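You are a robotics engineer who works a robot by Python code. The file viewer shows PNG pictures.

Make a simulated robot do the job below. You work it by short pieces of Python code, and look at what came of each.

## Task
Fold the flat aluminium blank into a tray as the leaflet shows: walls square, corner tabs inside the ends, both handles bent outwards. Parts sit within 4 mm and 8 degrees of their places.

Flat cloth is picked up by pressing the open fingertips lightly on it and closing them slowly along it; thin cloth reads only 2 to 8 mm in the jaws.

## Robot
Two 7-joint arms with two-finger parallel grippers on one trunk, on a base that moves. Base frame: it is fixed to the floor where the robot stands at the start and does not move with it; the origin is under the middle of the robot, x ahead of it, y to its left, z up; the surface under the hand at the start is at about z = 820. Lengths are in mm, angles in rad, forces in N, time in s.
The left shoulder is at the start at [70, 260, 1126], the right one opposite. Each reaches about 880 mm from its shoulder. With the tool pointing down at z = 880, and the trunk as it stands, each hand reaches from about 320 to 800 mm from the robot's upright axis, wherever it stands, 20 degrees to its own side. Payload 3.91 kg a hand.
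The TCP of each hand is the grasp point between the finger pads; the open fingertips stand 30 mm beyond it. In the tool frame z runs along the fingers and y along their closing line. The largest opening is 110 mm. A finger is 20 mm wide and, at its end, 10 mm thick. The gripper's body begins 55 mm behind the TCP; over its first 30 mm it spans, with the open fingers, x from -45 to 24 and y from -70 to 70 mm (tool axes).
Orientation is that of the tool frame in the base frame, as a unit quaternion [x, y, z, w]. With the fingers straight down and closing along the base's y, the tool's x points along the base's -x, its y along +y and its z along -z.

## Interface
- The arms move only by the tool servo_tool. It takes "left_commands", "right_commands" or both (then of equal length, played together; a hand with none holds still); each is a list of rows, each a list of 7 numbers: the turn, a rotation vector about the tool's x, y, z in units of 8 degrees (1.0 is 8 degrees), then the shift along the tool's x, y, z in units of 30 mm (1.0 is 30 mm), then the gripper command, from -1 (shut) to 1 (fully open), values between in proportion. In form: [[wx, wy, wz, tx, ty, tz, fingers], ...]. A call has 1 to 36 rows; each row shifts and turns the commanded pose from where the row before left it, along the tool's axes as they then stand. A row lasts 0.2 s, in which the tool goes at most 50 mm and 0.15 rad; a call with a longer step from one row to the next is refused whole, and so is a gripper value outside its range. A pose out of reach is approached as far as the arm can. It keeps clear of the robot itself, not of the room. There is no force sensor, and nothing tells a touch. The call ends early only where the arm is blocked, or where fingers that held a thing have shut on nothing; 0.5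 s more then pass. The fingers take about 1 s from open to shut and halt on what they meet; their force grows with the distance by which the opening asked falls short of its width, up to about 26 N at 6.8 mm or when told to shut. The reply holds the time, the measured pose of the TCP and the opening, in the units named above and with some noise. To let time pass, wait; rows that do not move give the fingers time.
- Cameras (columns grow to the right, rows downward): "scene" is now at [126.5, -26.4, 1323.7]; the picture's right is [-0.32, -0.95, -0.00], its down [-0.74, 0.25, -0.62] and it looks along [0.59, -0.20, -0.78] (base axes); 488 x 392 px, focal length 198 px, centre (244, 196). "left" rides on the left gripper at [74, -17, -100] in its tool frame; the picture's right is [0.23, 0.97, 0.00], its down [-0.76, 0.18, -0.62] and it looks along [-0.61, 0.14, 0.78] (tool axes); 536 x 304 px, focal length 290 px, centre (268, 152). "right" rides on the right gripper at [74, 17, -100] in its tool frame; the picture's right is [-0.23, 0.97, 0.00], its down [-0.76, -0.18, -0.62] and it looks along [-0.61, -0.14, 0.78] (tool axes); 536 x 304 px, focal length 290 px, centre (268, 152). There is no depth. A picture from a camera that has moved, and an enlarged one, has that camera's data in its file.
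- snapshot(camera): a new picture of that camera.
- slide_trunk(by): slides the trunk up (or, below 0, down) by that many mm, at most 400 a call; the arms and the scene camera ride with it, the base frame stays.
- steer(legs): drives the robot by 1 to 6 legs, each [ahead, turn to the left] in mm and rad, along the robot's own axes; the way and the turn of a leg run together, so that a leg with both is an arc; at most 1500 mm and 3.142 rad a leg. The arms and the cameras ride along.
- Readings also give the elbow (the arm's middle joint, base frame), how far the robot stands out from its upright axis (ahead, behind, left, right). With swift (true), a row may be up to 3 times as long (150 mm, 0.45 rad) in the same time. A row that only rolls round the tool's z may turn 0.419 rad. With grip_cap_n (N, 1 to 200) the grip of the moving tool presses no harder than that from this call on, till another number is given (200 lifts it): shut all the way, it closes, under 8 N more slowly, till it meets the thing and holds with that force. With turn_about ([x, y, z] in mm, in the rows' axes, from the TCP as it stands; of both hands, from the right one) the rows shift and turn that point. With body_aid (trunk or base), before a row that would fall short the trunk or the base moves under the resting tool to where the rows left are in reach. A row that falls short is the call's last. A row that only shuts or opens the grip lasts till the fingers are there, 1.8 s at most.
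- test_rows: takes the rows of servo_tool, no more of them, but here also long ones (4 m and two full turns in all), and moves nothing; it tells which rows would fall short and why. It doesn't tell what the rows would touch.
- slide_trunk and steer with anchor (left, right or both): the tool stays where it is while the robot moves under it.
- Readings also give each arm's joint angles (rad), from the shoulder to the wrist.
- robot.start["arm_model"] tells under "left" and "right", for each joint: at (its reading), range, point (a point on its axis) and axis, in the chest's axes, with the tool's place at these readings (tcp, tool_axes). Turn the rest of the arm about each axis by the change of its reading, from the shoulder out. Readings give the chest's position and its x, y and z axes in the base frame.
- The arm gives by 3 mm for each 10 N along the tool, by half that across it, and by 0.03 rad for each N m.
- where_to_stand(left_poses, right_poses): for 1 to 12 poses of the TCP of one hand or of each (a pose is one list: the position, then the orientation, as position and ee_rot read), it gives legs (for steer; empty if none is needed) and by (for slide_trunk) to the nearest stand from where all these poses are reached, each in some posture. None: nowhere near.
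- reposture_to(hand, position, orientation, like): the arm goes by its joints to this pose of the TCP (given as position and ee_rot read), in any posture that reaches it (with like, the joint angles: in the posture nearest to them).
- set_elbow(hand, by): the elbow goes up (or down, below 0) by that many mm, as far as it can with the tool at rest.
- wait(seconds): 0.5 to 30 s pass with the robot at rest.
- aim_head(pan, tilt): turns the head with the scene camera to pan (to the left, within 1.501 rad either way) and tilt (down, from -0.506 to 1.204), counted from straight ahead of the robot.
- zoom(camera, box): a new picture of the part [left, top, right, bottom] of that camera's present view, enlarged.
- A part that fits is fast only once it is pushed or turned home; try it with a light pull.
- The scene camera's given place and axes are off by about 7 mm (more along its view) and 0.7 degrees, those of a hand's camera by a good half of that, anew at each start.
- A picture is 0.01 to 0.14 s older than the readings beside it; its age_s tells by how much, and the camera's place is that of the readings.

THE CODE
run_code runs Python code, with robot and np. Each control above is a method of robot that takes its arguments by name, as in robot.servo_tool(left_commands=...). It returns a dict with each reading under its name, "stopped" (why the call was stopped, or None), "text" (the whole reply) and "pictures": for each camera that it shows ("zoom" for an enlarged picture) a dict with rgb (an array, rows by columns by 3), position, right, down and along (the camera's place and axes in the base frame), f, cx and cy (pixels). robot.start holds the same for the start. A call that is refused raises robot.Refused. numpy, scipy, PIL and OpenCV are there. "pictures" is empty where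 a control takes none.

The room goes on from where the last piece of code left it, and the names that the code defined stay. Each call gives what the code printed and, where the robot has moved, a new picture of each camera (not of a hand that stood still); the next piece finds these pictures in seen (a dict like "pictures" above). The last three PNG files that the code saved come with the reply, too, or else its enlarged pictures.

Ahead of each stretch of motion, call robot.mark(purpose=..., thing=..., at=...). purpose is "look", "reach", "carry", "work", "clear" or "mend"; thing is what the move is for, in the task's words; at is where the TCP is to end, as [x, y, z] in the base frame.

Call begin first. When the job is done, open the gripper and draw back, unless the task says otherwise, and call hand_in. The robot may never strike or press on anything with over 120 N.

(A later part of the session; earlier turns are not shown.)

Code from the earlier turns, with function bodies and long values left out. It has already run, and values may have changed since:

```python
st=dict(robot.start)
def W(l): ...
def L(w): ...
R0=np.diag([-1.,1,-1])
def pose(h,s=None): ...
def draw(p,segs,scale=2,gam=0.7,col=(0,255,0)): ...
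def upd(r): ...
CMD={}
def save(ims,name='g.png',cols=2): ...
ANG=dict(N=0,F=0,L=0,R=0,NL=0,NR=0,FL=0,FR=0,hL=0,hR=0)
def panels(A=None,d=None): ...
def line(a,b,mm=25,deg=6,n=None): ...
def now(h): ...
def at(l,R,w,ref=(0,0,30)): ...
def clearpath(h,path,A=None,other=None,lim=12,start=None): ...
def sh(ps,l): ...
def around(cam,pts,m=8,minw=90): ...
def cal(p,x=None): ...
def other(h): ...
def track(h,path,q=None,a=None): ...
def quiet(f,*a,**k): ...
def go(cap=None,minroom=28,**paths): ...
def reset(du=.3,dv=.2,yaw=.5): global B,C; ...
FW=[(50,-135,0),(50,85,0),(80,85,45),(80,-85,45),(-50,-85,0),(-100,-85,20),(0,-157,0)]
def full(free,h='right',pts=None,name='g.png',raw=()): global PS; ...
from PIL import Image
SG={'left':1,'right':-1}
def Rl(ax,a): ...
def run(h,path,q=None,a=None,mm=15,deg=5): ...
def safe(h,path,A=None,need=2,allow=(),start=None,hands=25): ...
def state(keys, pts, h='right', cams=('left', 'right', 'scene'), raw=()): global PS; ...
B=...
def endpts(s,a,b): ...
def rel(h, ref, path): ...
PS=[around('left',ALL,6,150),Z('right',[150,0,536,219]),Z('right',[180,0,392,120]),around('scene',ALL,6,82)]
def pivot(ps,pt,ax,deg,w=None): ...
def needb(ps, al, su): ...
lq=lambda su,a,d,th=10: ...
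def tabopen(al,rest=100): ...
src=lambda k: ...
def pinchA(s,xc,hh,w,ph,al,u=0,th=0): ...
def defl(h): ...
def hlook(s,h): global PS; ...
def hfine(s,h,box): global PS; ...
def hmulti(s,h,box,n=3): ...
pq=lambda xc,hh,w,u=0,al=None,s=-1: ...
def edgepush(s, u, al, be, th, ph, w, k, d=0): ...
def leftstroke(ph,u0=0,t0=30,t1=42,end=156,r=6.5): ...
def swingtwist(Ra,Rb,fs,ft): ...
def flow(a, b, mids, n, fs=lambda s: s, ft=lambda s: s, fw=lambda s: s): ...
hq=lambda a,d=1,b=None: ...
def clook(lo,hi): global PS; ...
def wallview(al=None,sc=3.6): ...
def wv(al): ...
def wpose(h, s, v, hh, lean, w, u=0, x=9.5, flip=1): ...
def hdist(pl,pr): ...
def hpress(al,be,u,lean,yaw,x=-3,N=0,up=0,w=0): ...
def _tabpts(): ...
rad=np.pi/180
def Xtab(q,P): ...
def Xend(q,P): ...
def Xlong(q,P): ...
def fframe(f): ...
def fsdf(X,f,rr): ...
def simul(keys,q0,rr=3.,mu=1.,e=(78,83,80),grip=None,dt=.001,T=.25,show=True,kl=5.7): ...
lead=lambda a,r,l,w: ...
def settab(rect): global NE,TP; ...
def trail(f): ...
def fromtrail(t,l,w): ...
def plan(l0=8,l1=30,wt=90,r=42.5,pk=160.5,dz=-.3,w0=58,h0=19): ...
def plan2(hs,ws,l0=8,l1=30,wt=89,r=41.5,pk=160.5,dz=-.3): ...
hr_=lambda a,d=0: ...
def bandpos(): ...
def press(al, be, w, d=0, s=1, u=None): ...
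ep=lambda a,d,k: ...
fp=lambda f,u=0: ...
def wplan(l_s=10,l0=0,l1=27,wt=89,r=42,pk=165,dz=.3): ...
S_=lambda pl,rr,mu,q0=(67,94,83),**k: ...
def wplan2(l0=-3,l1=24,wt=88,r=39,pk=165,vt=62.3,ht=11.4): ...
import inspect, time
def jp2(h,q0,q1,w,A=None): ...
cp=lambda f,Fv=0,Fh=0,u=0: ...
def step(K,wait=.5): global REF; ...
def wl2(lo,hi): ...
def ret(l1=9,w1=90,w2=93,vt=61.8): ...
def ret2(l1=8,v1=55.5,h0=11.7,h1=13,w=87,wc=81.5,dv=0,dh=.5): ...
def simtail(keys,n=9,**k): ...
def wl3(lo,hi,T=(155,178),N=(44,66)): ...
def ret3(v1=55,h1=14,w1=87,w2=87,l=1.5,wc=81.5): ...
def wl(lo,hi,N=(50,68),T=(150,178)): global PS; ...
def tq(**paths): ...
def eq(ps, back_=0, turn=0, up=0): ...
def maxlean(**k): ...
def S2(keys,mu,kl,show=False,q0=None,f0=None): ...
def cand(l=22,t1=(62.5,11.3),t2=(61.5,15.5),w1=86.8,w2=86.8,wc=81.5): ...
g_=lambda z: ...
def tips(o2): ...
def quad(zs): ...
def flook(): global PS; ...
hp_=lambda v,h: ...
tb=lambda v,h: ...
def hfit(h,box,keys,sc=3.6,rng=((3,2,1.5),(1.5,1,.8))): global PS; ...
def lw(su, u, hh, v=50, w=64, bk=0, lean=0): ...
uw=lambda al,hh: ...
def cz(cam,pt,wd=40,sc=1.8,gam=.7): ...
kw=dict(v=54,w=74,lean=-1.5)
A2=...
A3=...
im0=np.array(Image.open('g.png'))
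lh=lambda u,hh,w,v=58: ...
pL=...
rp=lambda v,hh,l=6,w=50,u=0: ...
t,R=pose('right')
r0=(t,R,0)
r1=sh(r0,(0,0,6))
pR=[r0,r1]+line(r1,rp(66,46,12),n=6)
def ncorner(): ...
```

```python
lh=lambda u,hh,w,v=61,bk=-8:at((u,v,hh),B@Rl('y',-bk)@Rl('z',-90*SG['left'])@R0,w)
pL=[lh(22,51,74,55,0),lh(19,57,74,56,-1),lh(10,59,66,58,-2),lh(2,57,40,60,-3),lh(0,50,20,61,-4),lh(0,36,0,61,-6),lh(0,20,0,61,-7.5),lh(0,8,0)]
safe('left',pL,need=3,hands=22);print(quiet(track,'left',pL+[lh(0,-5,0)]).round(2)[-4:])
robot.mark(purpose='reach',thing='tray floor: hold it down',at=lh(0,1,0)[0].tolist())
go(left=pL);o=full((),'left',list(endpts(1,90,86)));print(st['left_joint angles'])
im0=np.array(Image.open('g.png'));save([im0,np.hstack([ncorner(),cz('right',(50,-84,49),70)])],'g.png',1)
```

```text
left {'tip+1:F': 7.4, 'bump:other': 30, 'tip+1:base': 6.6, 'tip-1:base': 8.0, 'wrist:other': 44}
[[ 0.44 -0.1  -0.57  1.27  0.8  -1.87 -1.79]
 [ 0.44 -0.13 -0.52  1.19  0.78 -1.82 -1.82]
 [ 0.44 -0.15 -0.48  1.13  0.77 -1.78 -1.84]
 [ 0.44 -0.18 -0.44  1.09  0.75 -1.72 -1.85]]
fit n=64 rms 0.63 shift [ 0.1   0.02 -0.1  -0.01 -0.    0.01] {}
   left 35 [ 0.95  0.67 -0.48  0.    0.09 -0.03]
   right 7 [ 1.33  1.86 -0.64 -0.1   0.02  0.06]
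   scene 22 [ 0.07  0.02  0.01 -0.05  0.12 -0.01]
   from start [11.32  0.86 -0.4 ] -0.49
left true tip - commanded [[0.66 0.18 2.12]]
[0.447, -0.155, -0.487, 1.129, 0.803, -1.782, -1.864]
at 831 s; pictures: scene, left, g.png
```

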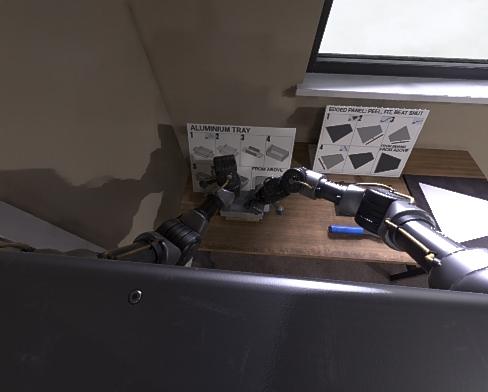

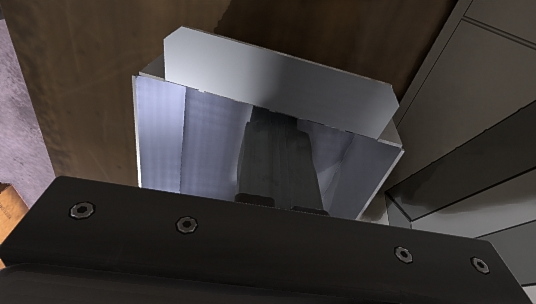

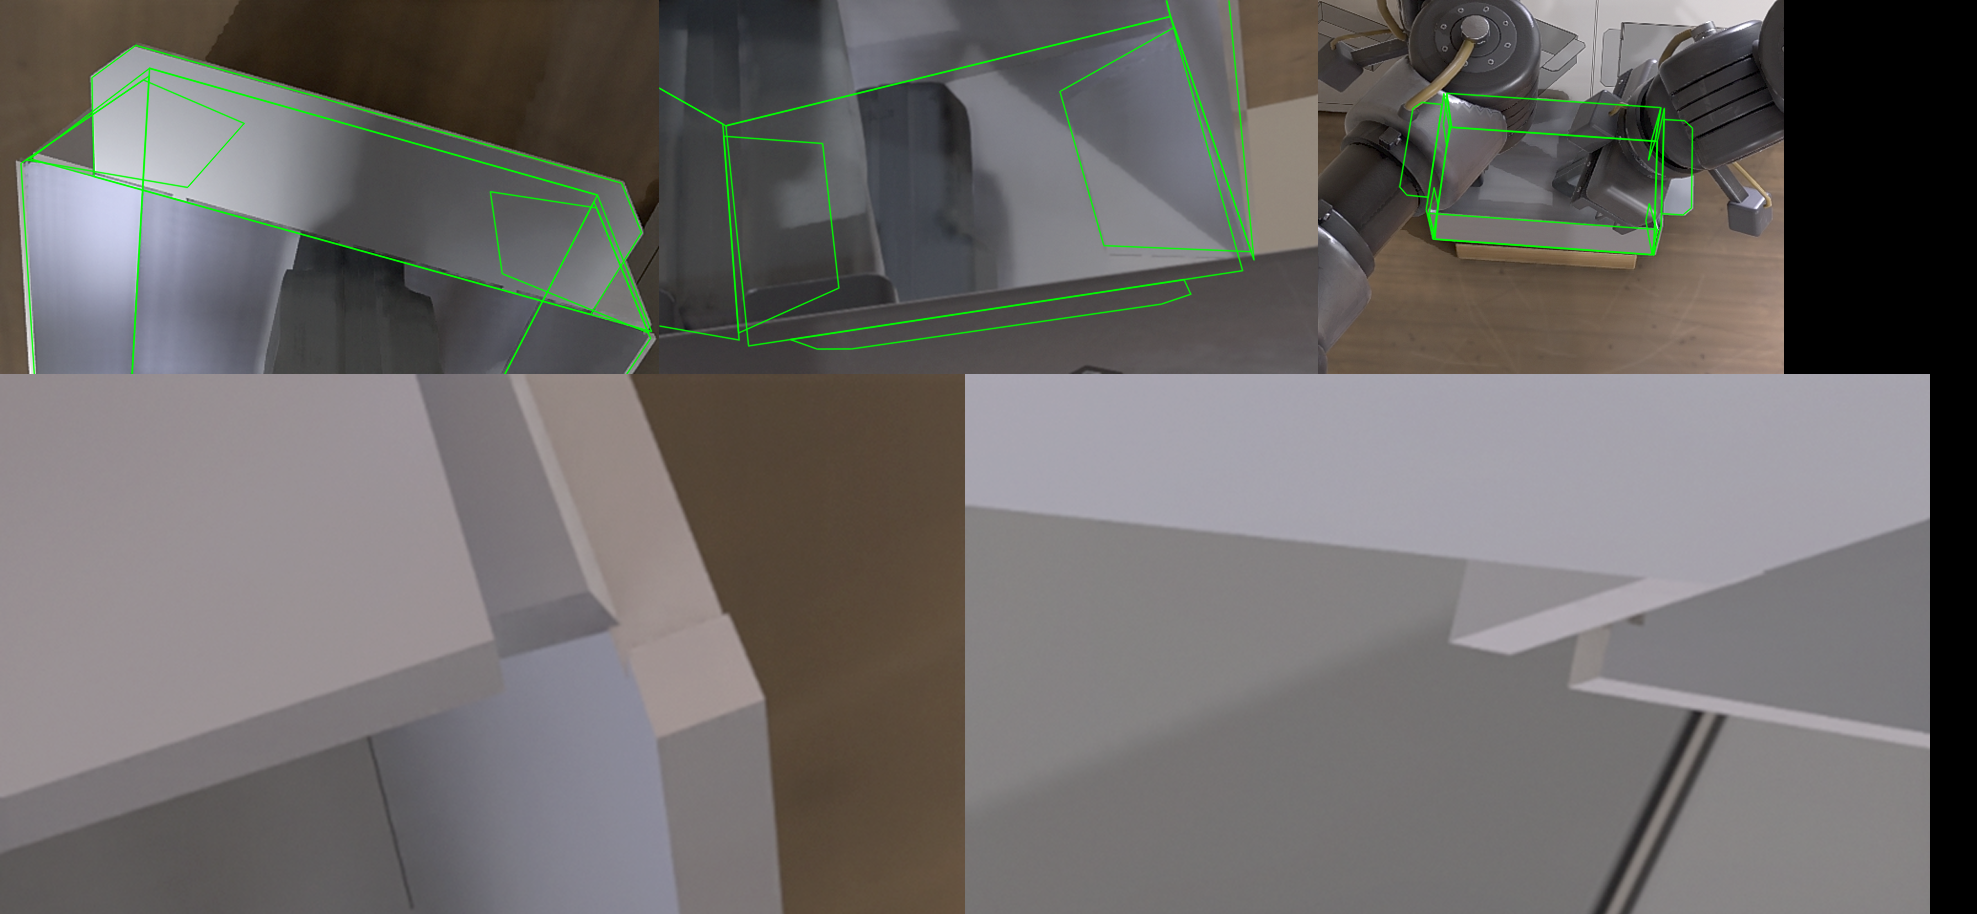

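```python
CMD['left']=(CMD['left'][0]+B@np.array([0,0,1.8]),CMD['left'][1]);cur=L(CMD['left'][0]+30*CMD['left'][1][:,2]);print(cur)
pL=[sh(now('left'),(0,0,hh-cur[2])) for hh in (5,1.5,-1,-3.5)]
print(tq(left=[sh(now('left'),(0,0,-28))]))
robot.mark(purpose='work',thing='tray floor: hold it down',at=pL[-1][0].tolist())
go(left=pL);defl('left');print(st['left_joint angles'])
zb=around('right',[(-50,-84,49)],0,70);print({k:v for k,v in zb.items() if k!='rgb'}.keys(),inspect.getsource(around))
ims=[ncorner()];ts=[st['t']]
for i in range(3): upd(robot.wait(seconds=7));ims.append(ncorner());ts.append(st['t'])
print(ts);save([np.hstack(ims[:2]),np.hstack(ims[2:])],'g.png',1)
```

```text
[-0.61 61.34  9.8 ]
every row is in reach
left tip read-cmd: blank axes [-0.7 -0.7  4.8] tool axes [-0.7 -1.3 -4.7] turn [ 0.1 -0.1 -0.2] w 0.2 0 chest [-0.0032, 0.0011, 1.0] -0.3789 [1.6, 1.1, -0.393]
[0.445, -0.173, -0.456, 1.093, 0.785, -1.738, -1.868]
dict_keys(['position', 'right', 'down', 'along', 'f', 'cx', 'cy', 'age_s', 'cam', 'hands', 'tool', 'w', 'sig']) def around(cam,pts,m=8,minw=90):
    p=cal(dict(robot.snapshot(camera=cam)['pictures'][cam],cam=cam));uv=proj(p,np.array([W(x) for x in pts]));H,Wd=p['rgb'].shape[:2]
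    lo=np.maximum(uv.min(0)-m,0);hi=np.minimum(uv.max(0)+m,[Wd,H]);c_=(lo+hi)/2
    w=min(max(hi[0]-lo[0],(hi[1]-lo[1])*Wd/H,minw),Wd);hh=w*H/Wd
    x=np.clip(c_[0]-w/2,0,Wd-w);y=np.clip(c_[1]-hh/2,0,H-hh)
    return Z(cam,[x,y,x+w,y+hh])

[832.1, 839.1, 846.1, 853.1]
at 853 s; pictures: scene, left, g.png
```

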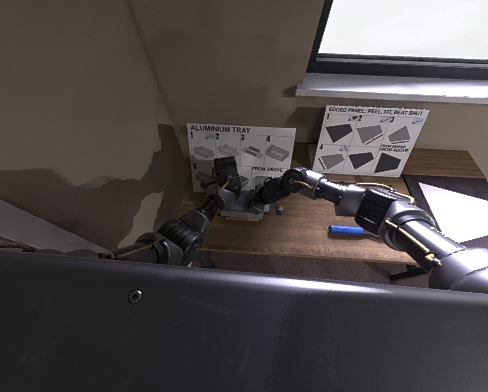

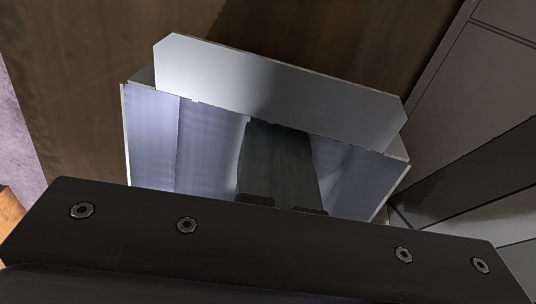

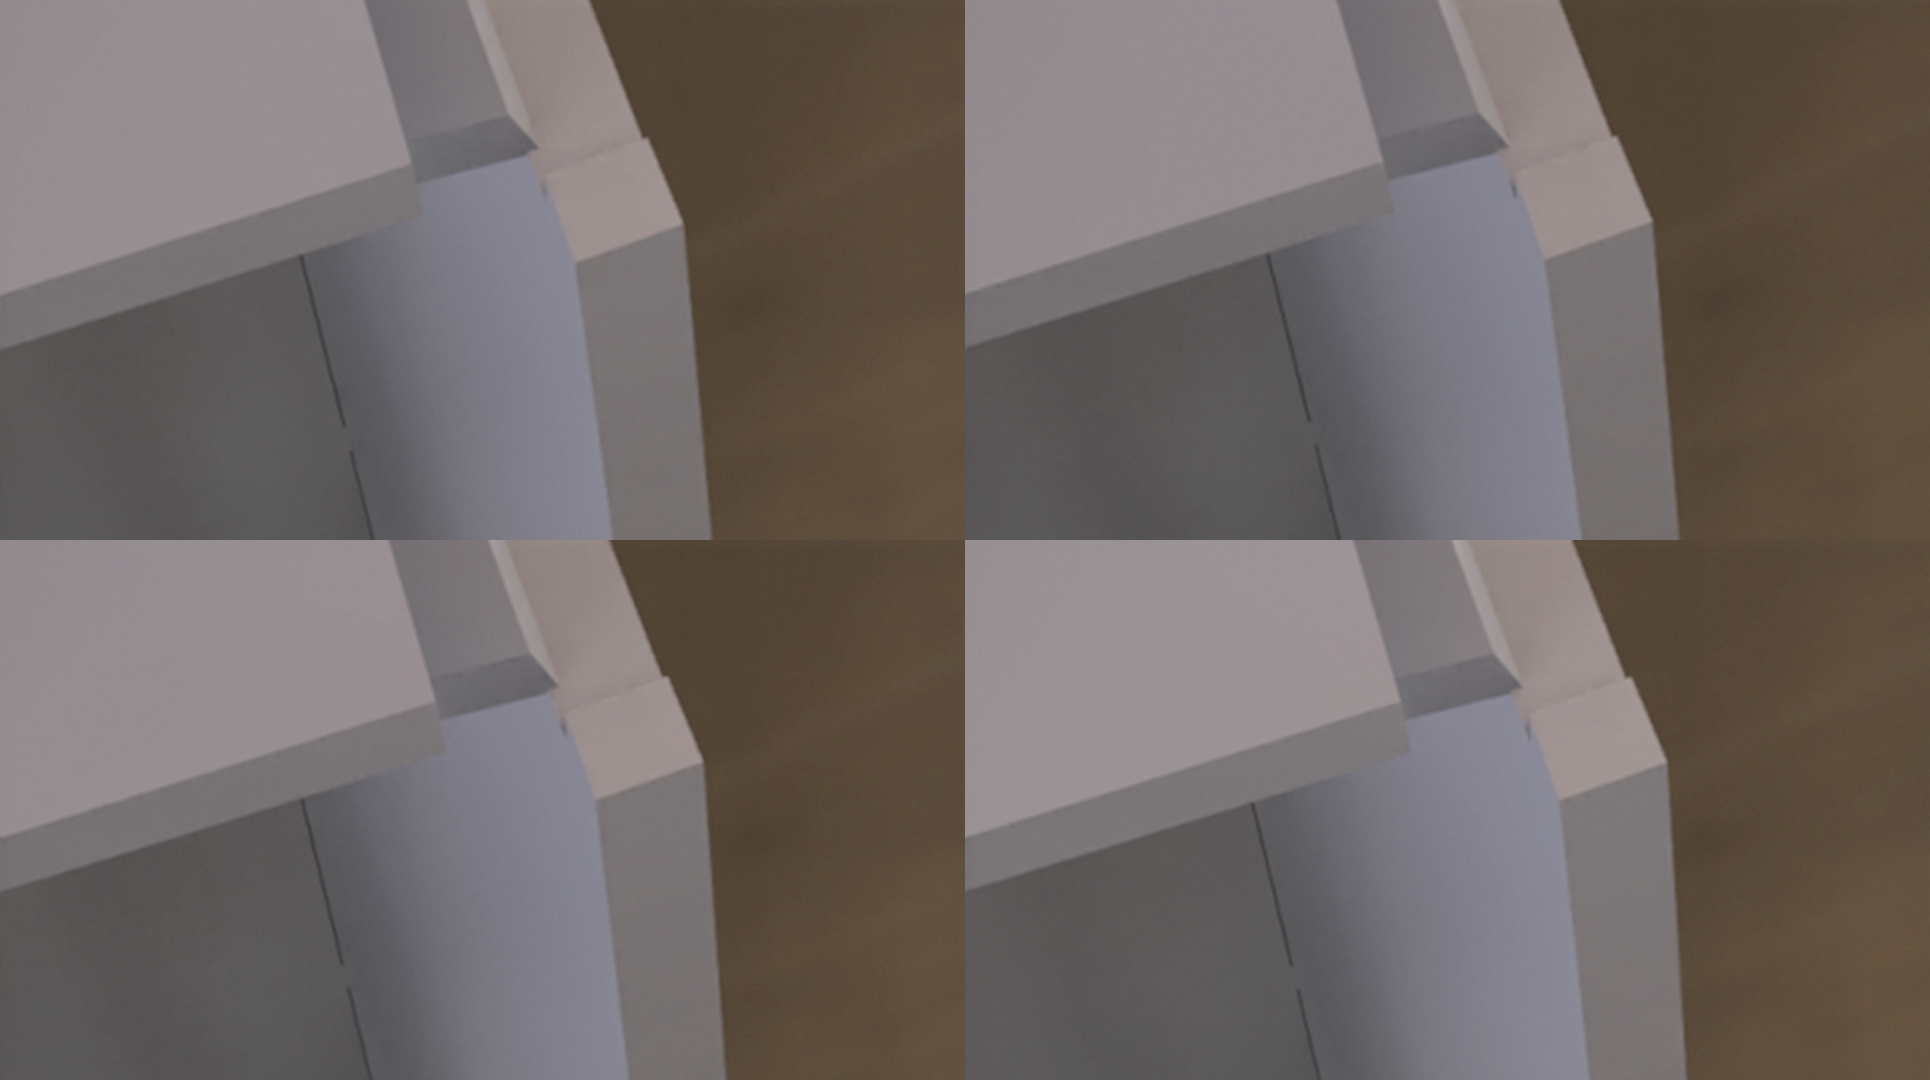

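```python
reset(11,.9,-.6);t,R=pose('right');r0=(t,CMD['right'][1],0);r1=sh(r0,(0,-1,6));r1=(*r1[:2],20)
pR=line(now('right'),r0,n=3)+[r1]+line(r1,rp(68,44,8),n=6)
pL=[sh(now('left'),(-.6*k,0,.2*k)) for k in (1,2,3)]
safe('right',pR[4:],start=r1,need=3,hands=22)
robot.mark(purpose='reach',thing='right corner tabs: lay them against the end wall',at=rp(73,31)[0].tolist())
go(right=pR,left=pL);defl('left');print(st['right_joint angles'])
o=full(('R','hR','NR','FR','N','F'),'right',list(endpts(-1,90,86)),raw=('left','right','scene'))
```

```text
right {'tip+1:base': 8.0, 'tip-1:base': 8.7, 'body:other': 44, 'bump:other': 31, 'tip+1:NR': 7.6, 'tip-1:FR': 8.2}
left tip read-cmd: blank axes [ 3.8 -0.3  2.6] tool axes [-0.3  3.4 -3.1] turn [-0.2 -0.3 -0.2] w 0.2 0 chest [-0.0009, 0.0002, 1.0] -0.3791 [1.7, 1.1, -0.393]
[1.052, 0.099, -1.491, 1.178, -1.257, -0.398, 0.951]
fit n=104 rms 0.60 shift [ 0.06  0.01 -0.01  0.    0.01  0.03] {'R': '88.5+-0.5', 'hR': '87.5+-2.2', 'NR': '103.9+-0.9', 'FR': '104.9+-1.3', 'N': '87.4+-0.3', 'F': '89.7+-0.6'}
   left 0 [ 0.  0.  0. -0.  0.  0.]
   right 52 [ 0.41  0.67 -1.25 -0.05 -0.07 -0.05]
   scene 52 [-0.03  0.01  0.13 -0.02 -0.06 -0.04]
   from start [11.81  2.03 -0.31] -1.01
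right true tip - commanded [[-0.78  1.54 -0.3 ]]
at 856 s; pictures: scene, right, g.png
```

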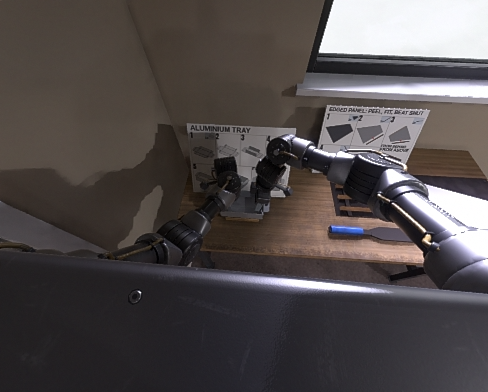

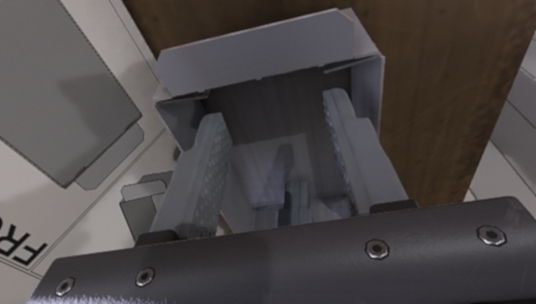

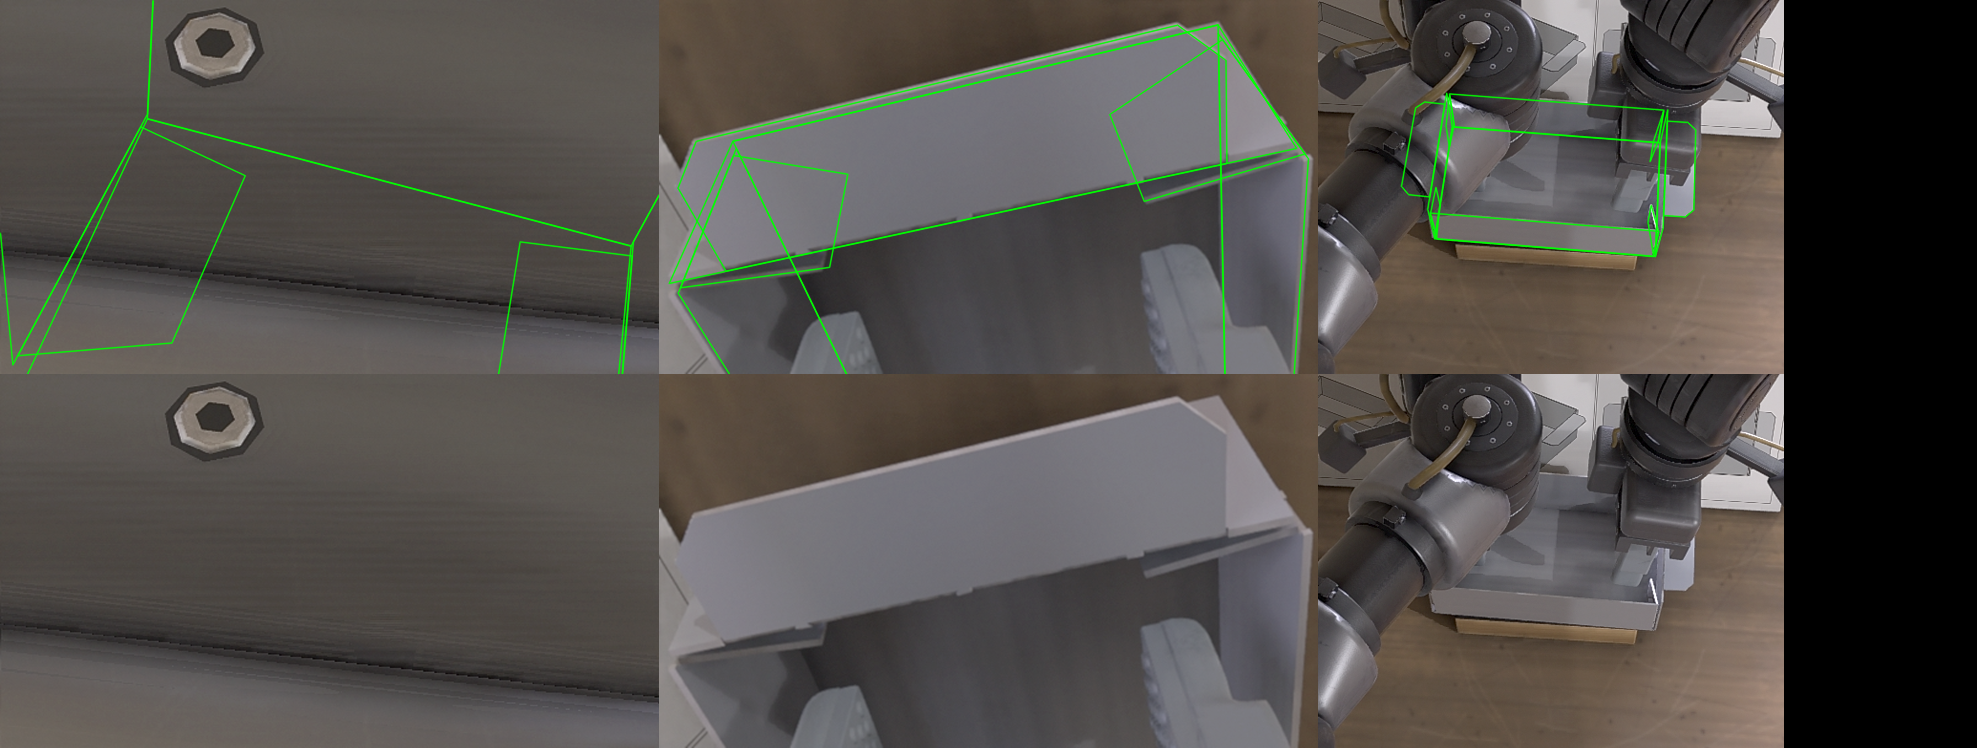

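```python
CMD['right']=(CMD['right'][0]+B@(.9*o),CMD['right'][1])
pR=[rp(70.5,37,6.5),rp(73.5,33.5),rp(76,33),rp(77.5,33),rp(78.5,33)]
robot.mark(purpose='work',thing='right corner tabs: lay them against the end wall',at=rp(80,33)[0].tolist())
go(right=pR,left=[sh(now('left'),(1.5,0,-1))]);ANG.update(NR=95,FR=95)
def rlook():
    o=hfit('right',[110,0,430,182],('R','NR','FR','N','F'),sc=3.6);im=np.array(Image.open('g.png'))
    save([im[:900],np.hstack([cz('right',(36,-83,46),85),cz('right',(-38,-83,46),85)])],'g.png',1);print(o);return o
o=rlook()
```

```text
fit n=38 rms 0.67 shift [-0.   -0.   -0.02  0.    0.   -0.  ] {'R': '88.8+-0.6', 'NR': '95.0+-20.0', 'FR': '95.0+-20.0', 'N': '87.0+-0.4', 'F': '87.9+-0.7'}
   right 38 [-0.68  1.76 -0.2  -0.03 -0.01 -0.06]
   from start [11.8   2.02 -0.32] -1.02
[ 0.62  1.01 -0.41]
at 858 s; pictures: scene, right, g.png
```

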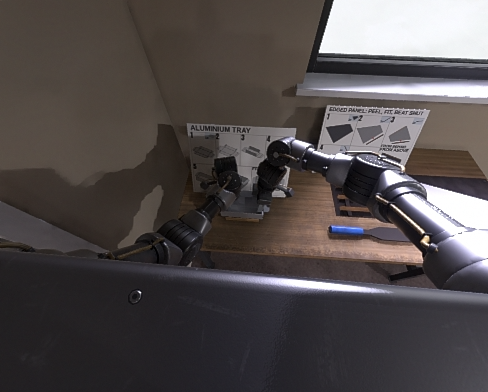

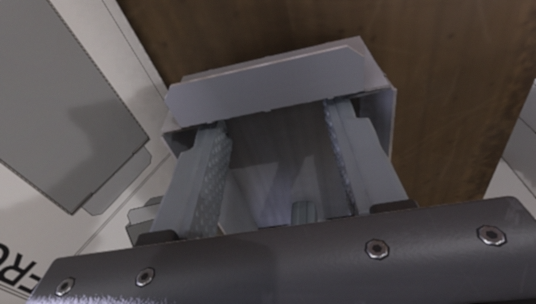

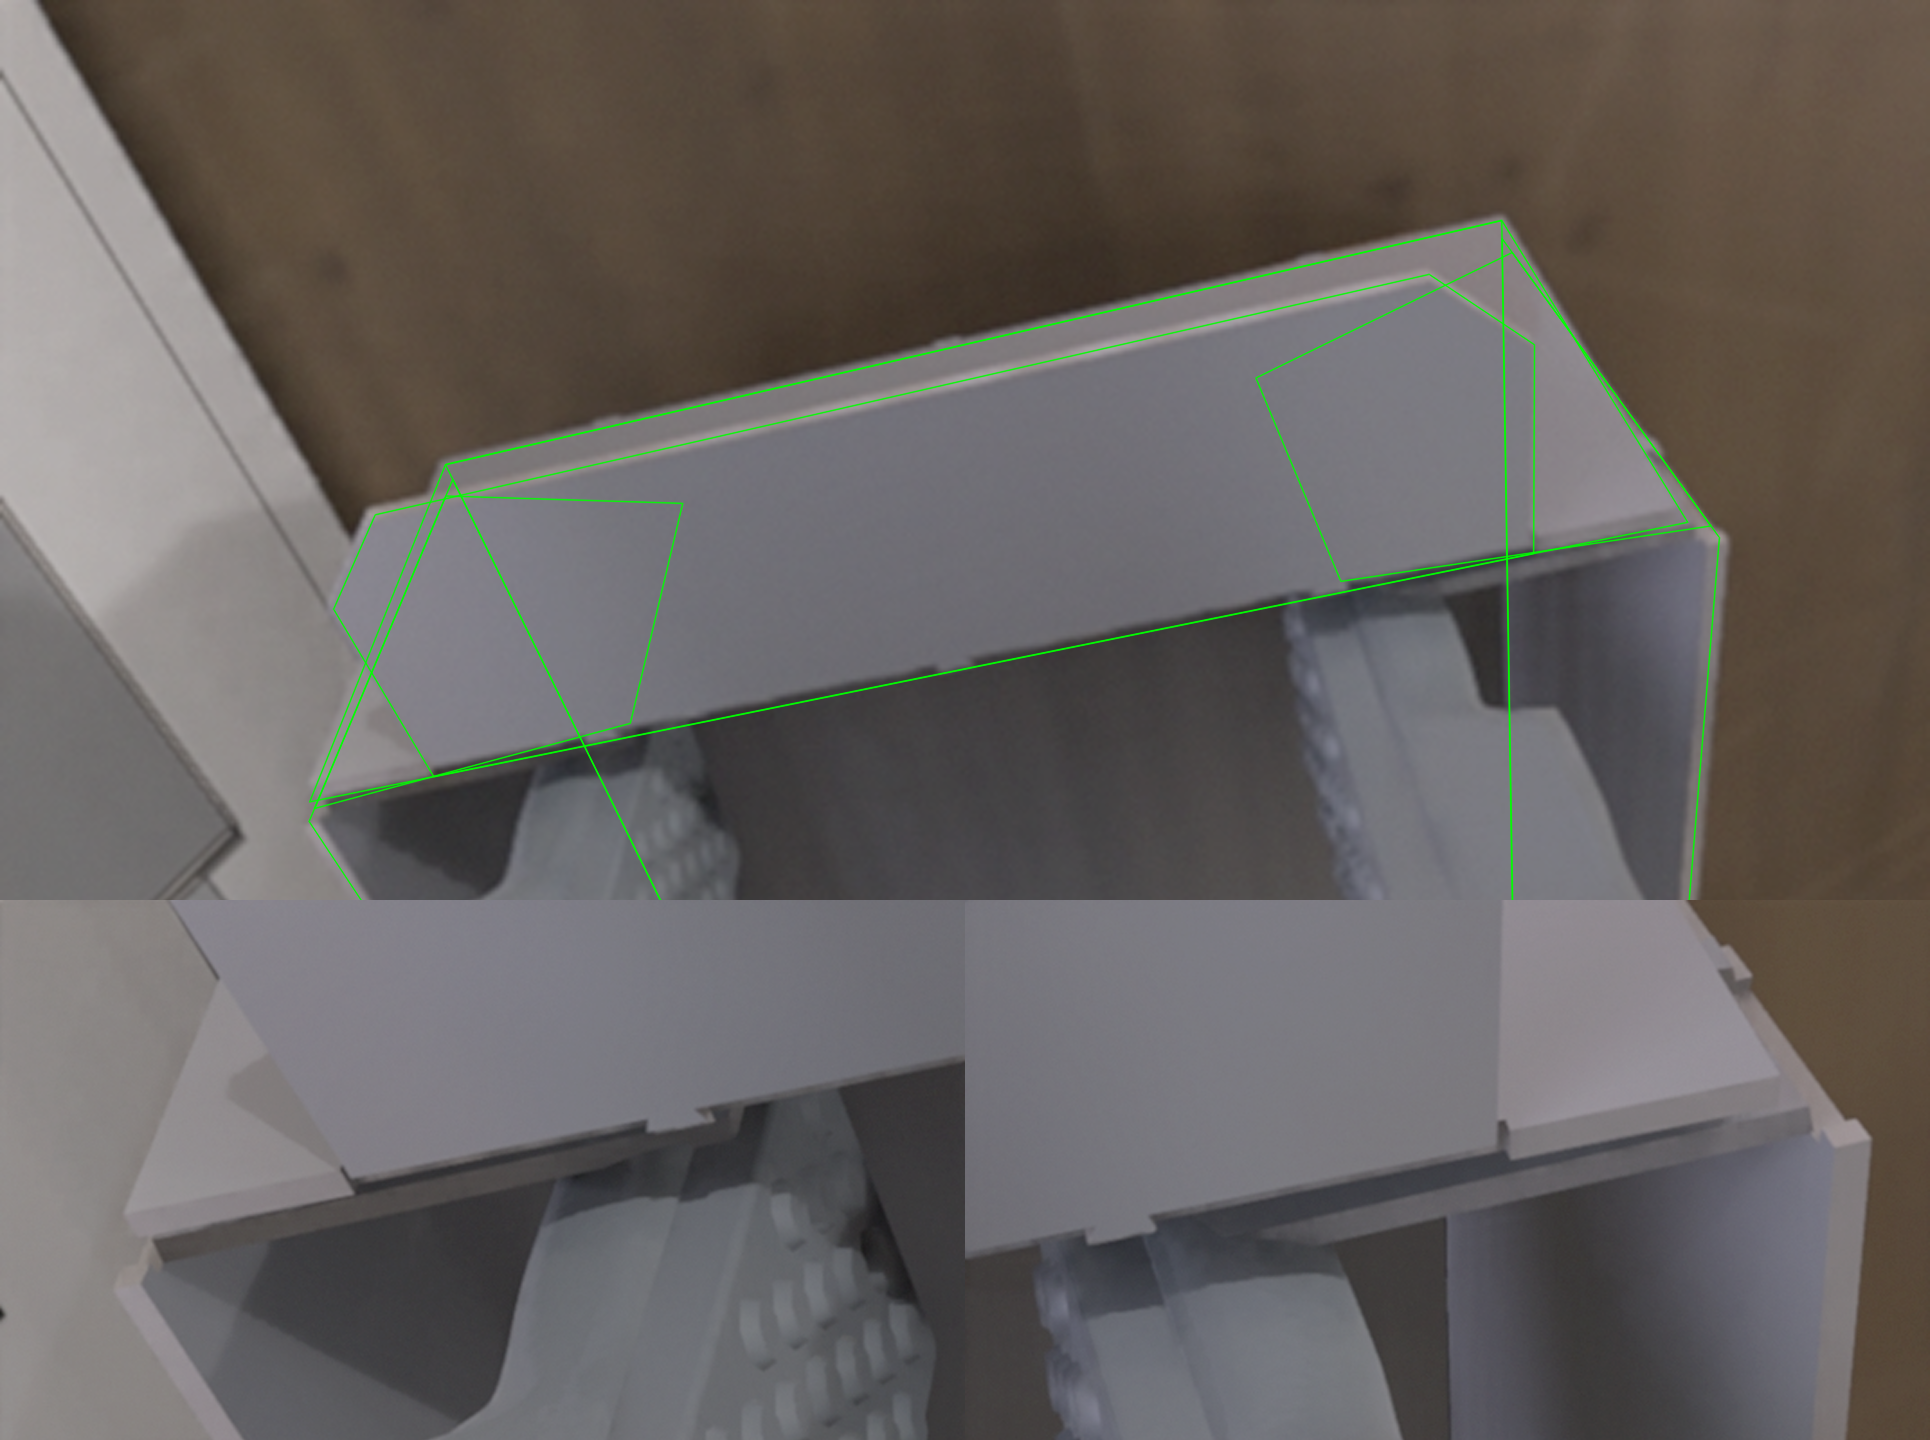

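```python
def tabedge(su,s,al,be,off=-.75):
    a=al*rad;b=be*rad;n=np.sin(b)*np.array([0,s,0])-np.cos(b)*np.array([-su*np.sin(a),0,np.cos(a)])
    P=panels({'NF'[su>0]:al,'NF'[su>0]+'RL'[s>0]:be})['NF'[su>0]+'RL'[s>0]];return (W(P[2]+off*n),W(P[3]+off*n))
def tabview(cam,s,bs=(90,94,98,102),wd=85):
    ims=[]
    for su in (1,-1):
        p=around(cam,[(su*37,s*83,46)],0,wd);p['ve']=PS[0]['ve'];ims.append(draw(cal(p),[tabedge(su,s,ANG['NF'[su>0]],b) for b in bs],1.8,gam=.55)[:540])
    return np.hstack(ims)
save([tabview('right',-1)],'g.png',1)
```

```text
at 858 s; pictures: g.png
```

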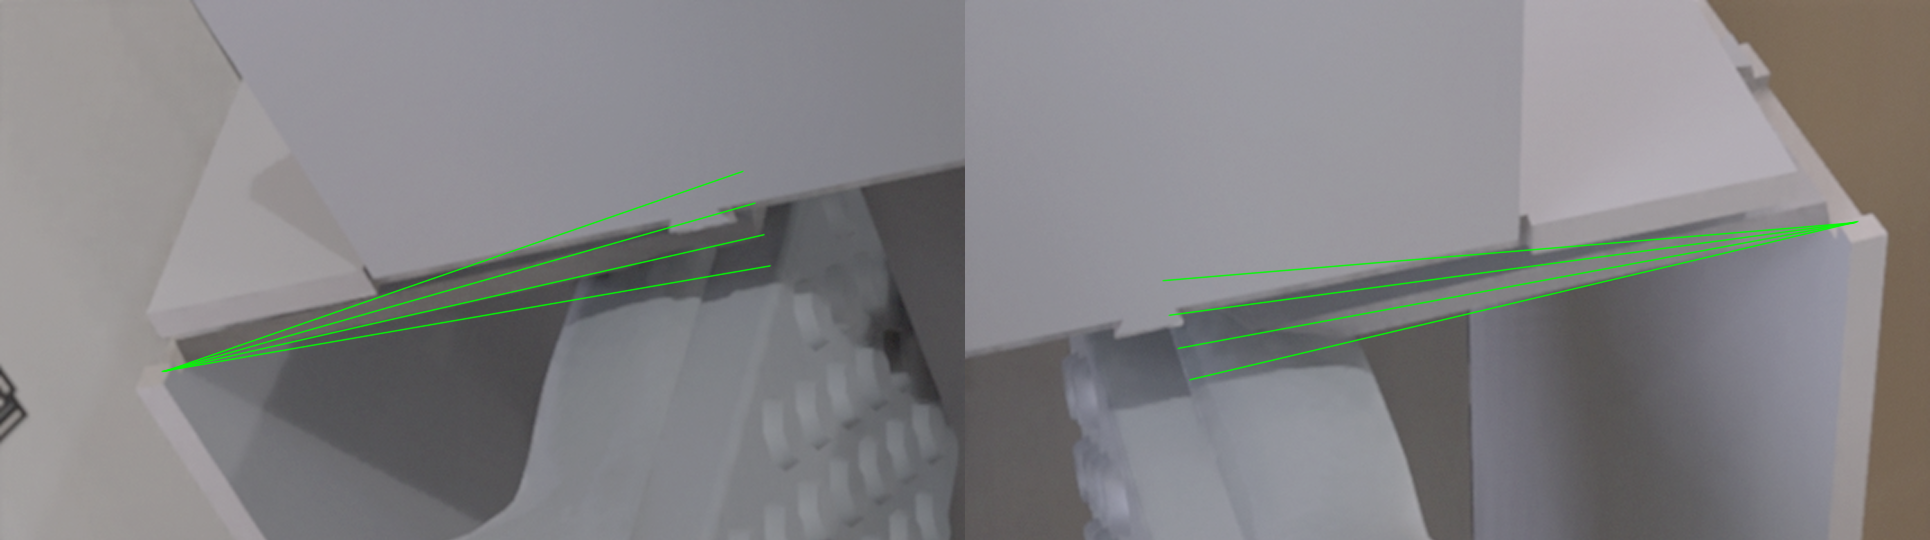

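```python
go(right=rel('right',rp(78.5,33),[rp(78.7,33,w=53.3,u=-.6),rp(79.3,33,w=53.3,u=-1.2),rp(80,33,w=53.3,u=-1.2),rp(80.5,33,w=53.3,u=-1.2)]))
o=hfit('right',[110,0,430,182],('R','N','F'),sc=3.6);im=np.array(Image.open('g.png'));print(o)
save([im[150:900],tabview('right',-1),np.hstack([cz('right',(36,-83,46),85),cz('right',(-38,-83,46),85)])],'g.png',1)
```

```text
fit n=35 rms 0.64 shift [-0.   -0.   -0.01  0.    0.   -0.  ] {'R': '88.9+-0.6', 'N': '82.8+-0.5', 'F': '89.3+-20.0'}
   right 35 [-0.5   0.98 -0.28 -0.02 -0.02 -0.05]
   from start [11.8   2.02 -0.31] -1.02
[ 1.13  1.18 -0.31]
at 859 s; pictures: scene, right, g.png
```

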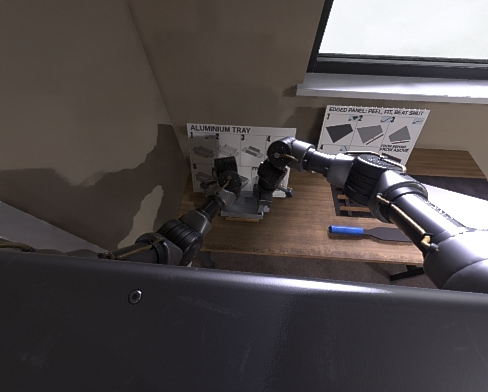

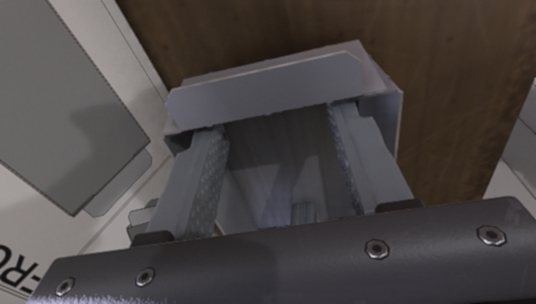

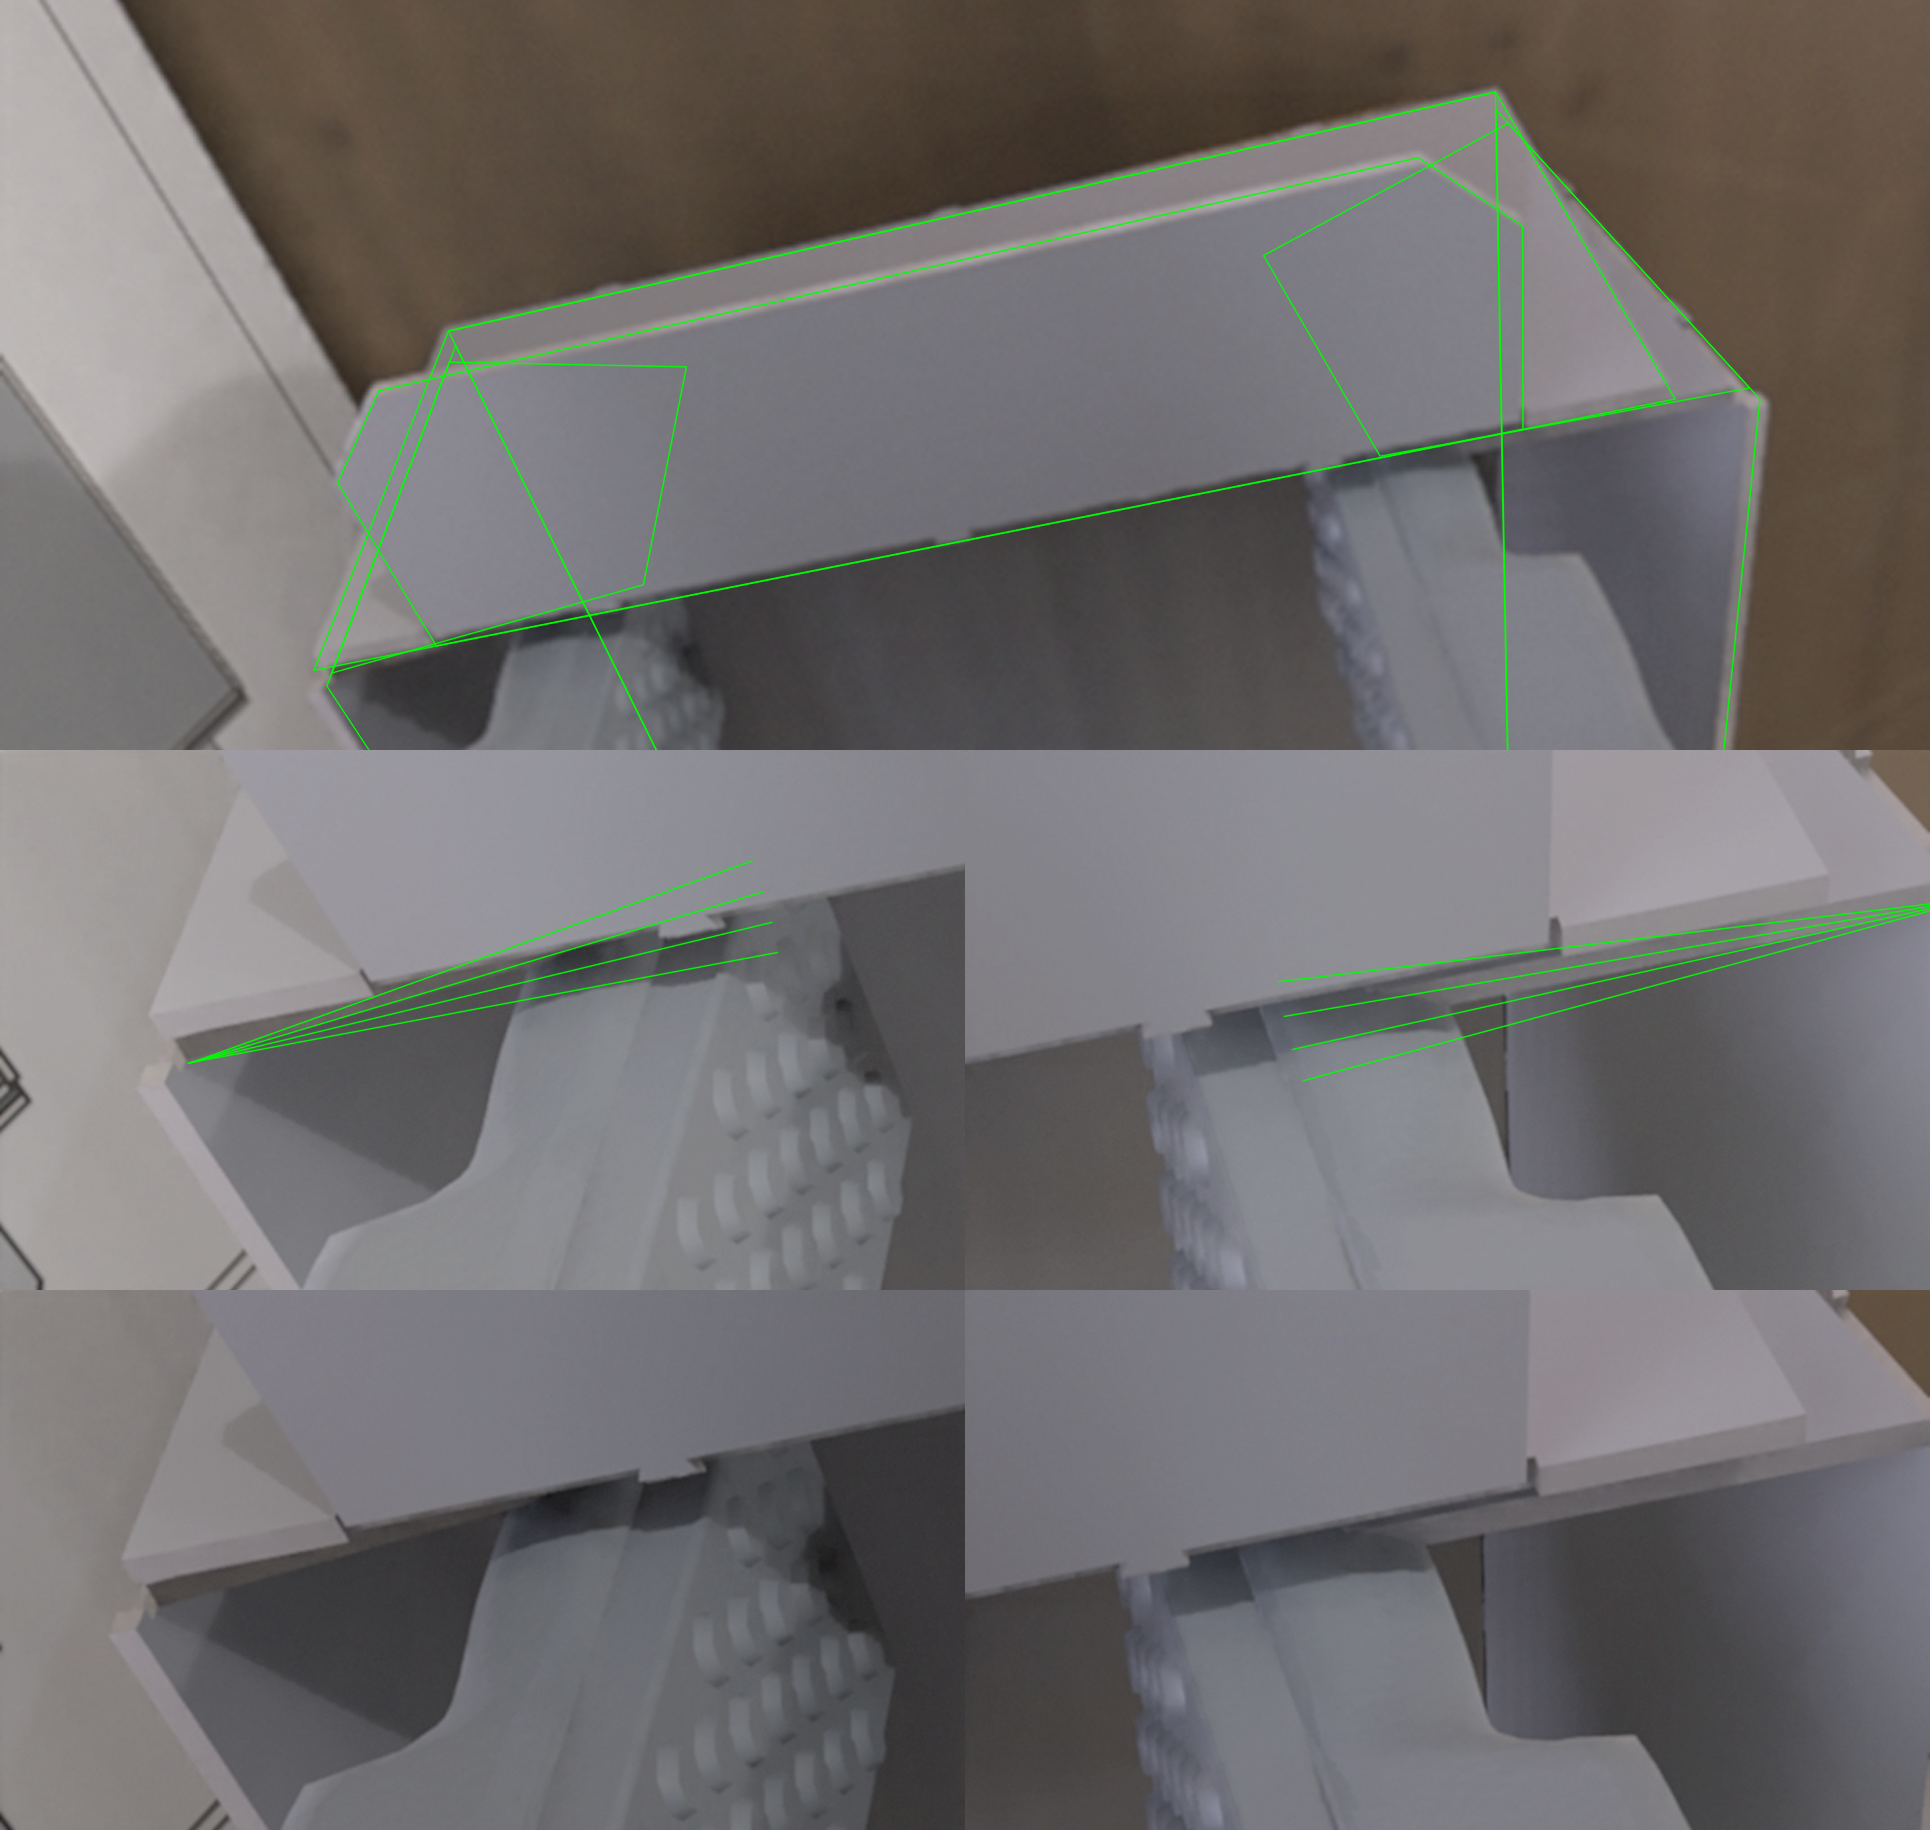

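```python
a=now('right');pR=[sh(pivot(a,(27,-81,40),'z',1.45*k),(.3*k,-1.1*k,0)) for k in (.5,1)]
go(right=pR);ANG['F']=88.3
o=hfit('right',[110,0,430,182],('R','N'),sc=3.6);im=np.array(Image.open('g.png'));print(o)
save([im[150:900],tabview('right',-1,bs=(86,90,94,98),wd=95),np.hstack([cz('right',(36,-83,46),95),cz('right',(-41,-83,46),95)])],'g.png',1)
```

```text
fit n=30 rms 0.59 shift [-0.   -0.   -0.02  0.    0.    0.  ] {'R': '88.4+-0.6', 'N': '83.2+-0.5'}
   right 30 [ 0.14  1.55 -0.39 -0.03 -0.02 -0.02]
   from start [11.8   2.02 -0.32] -1.02
[ 1.05  1.95 -0.93]
at 860 s; pictures: scene, g.png
```

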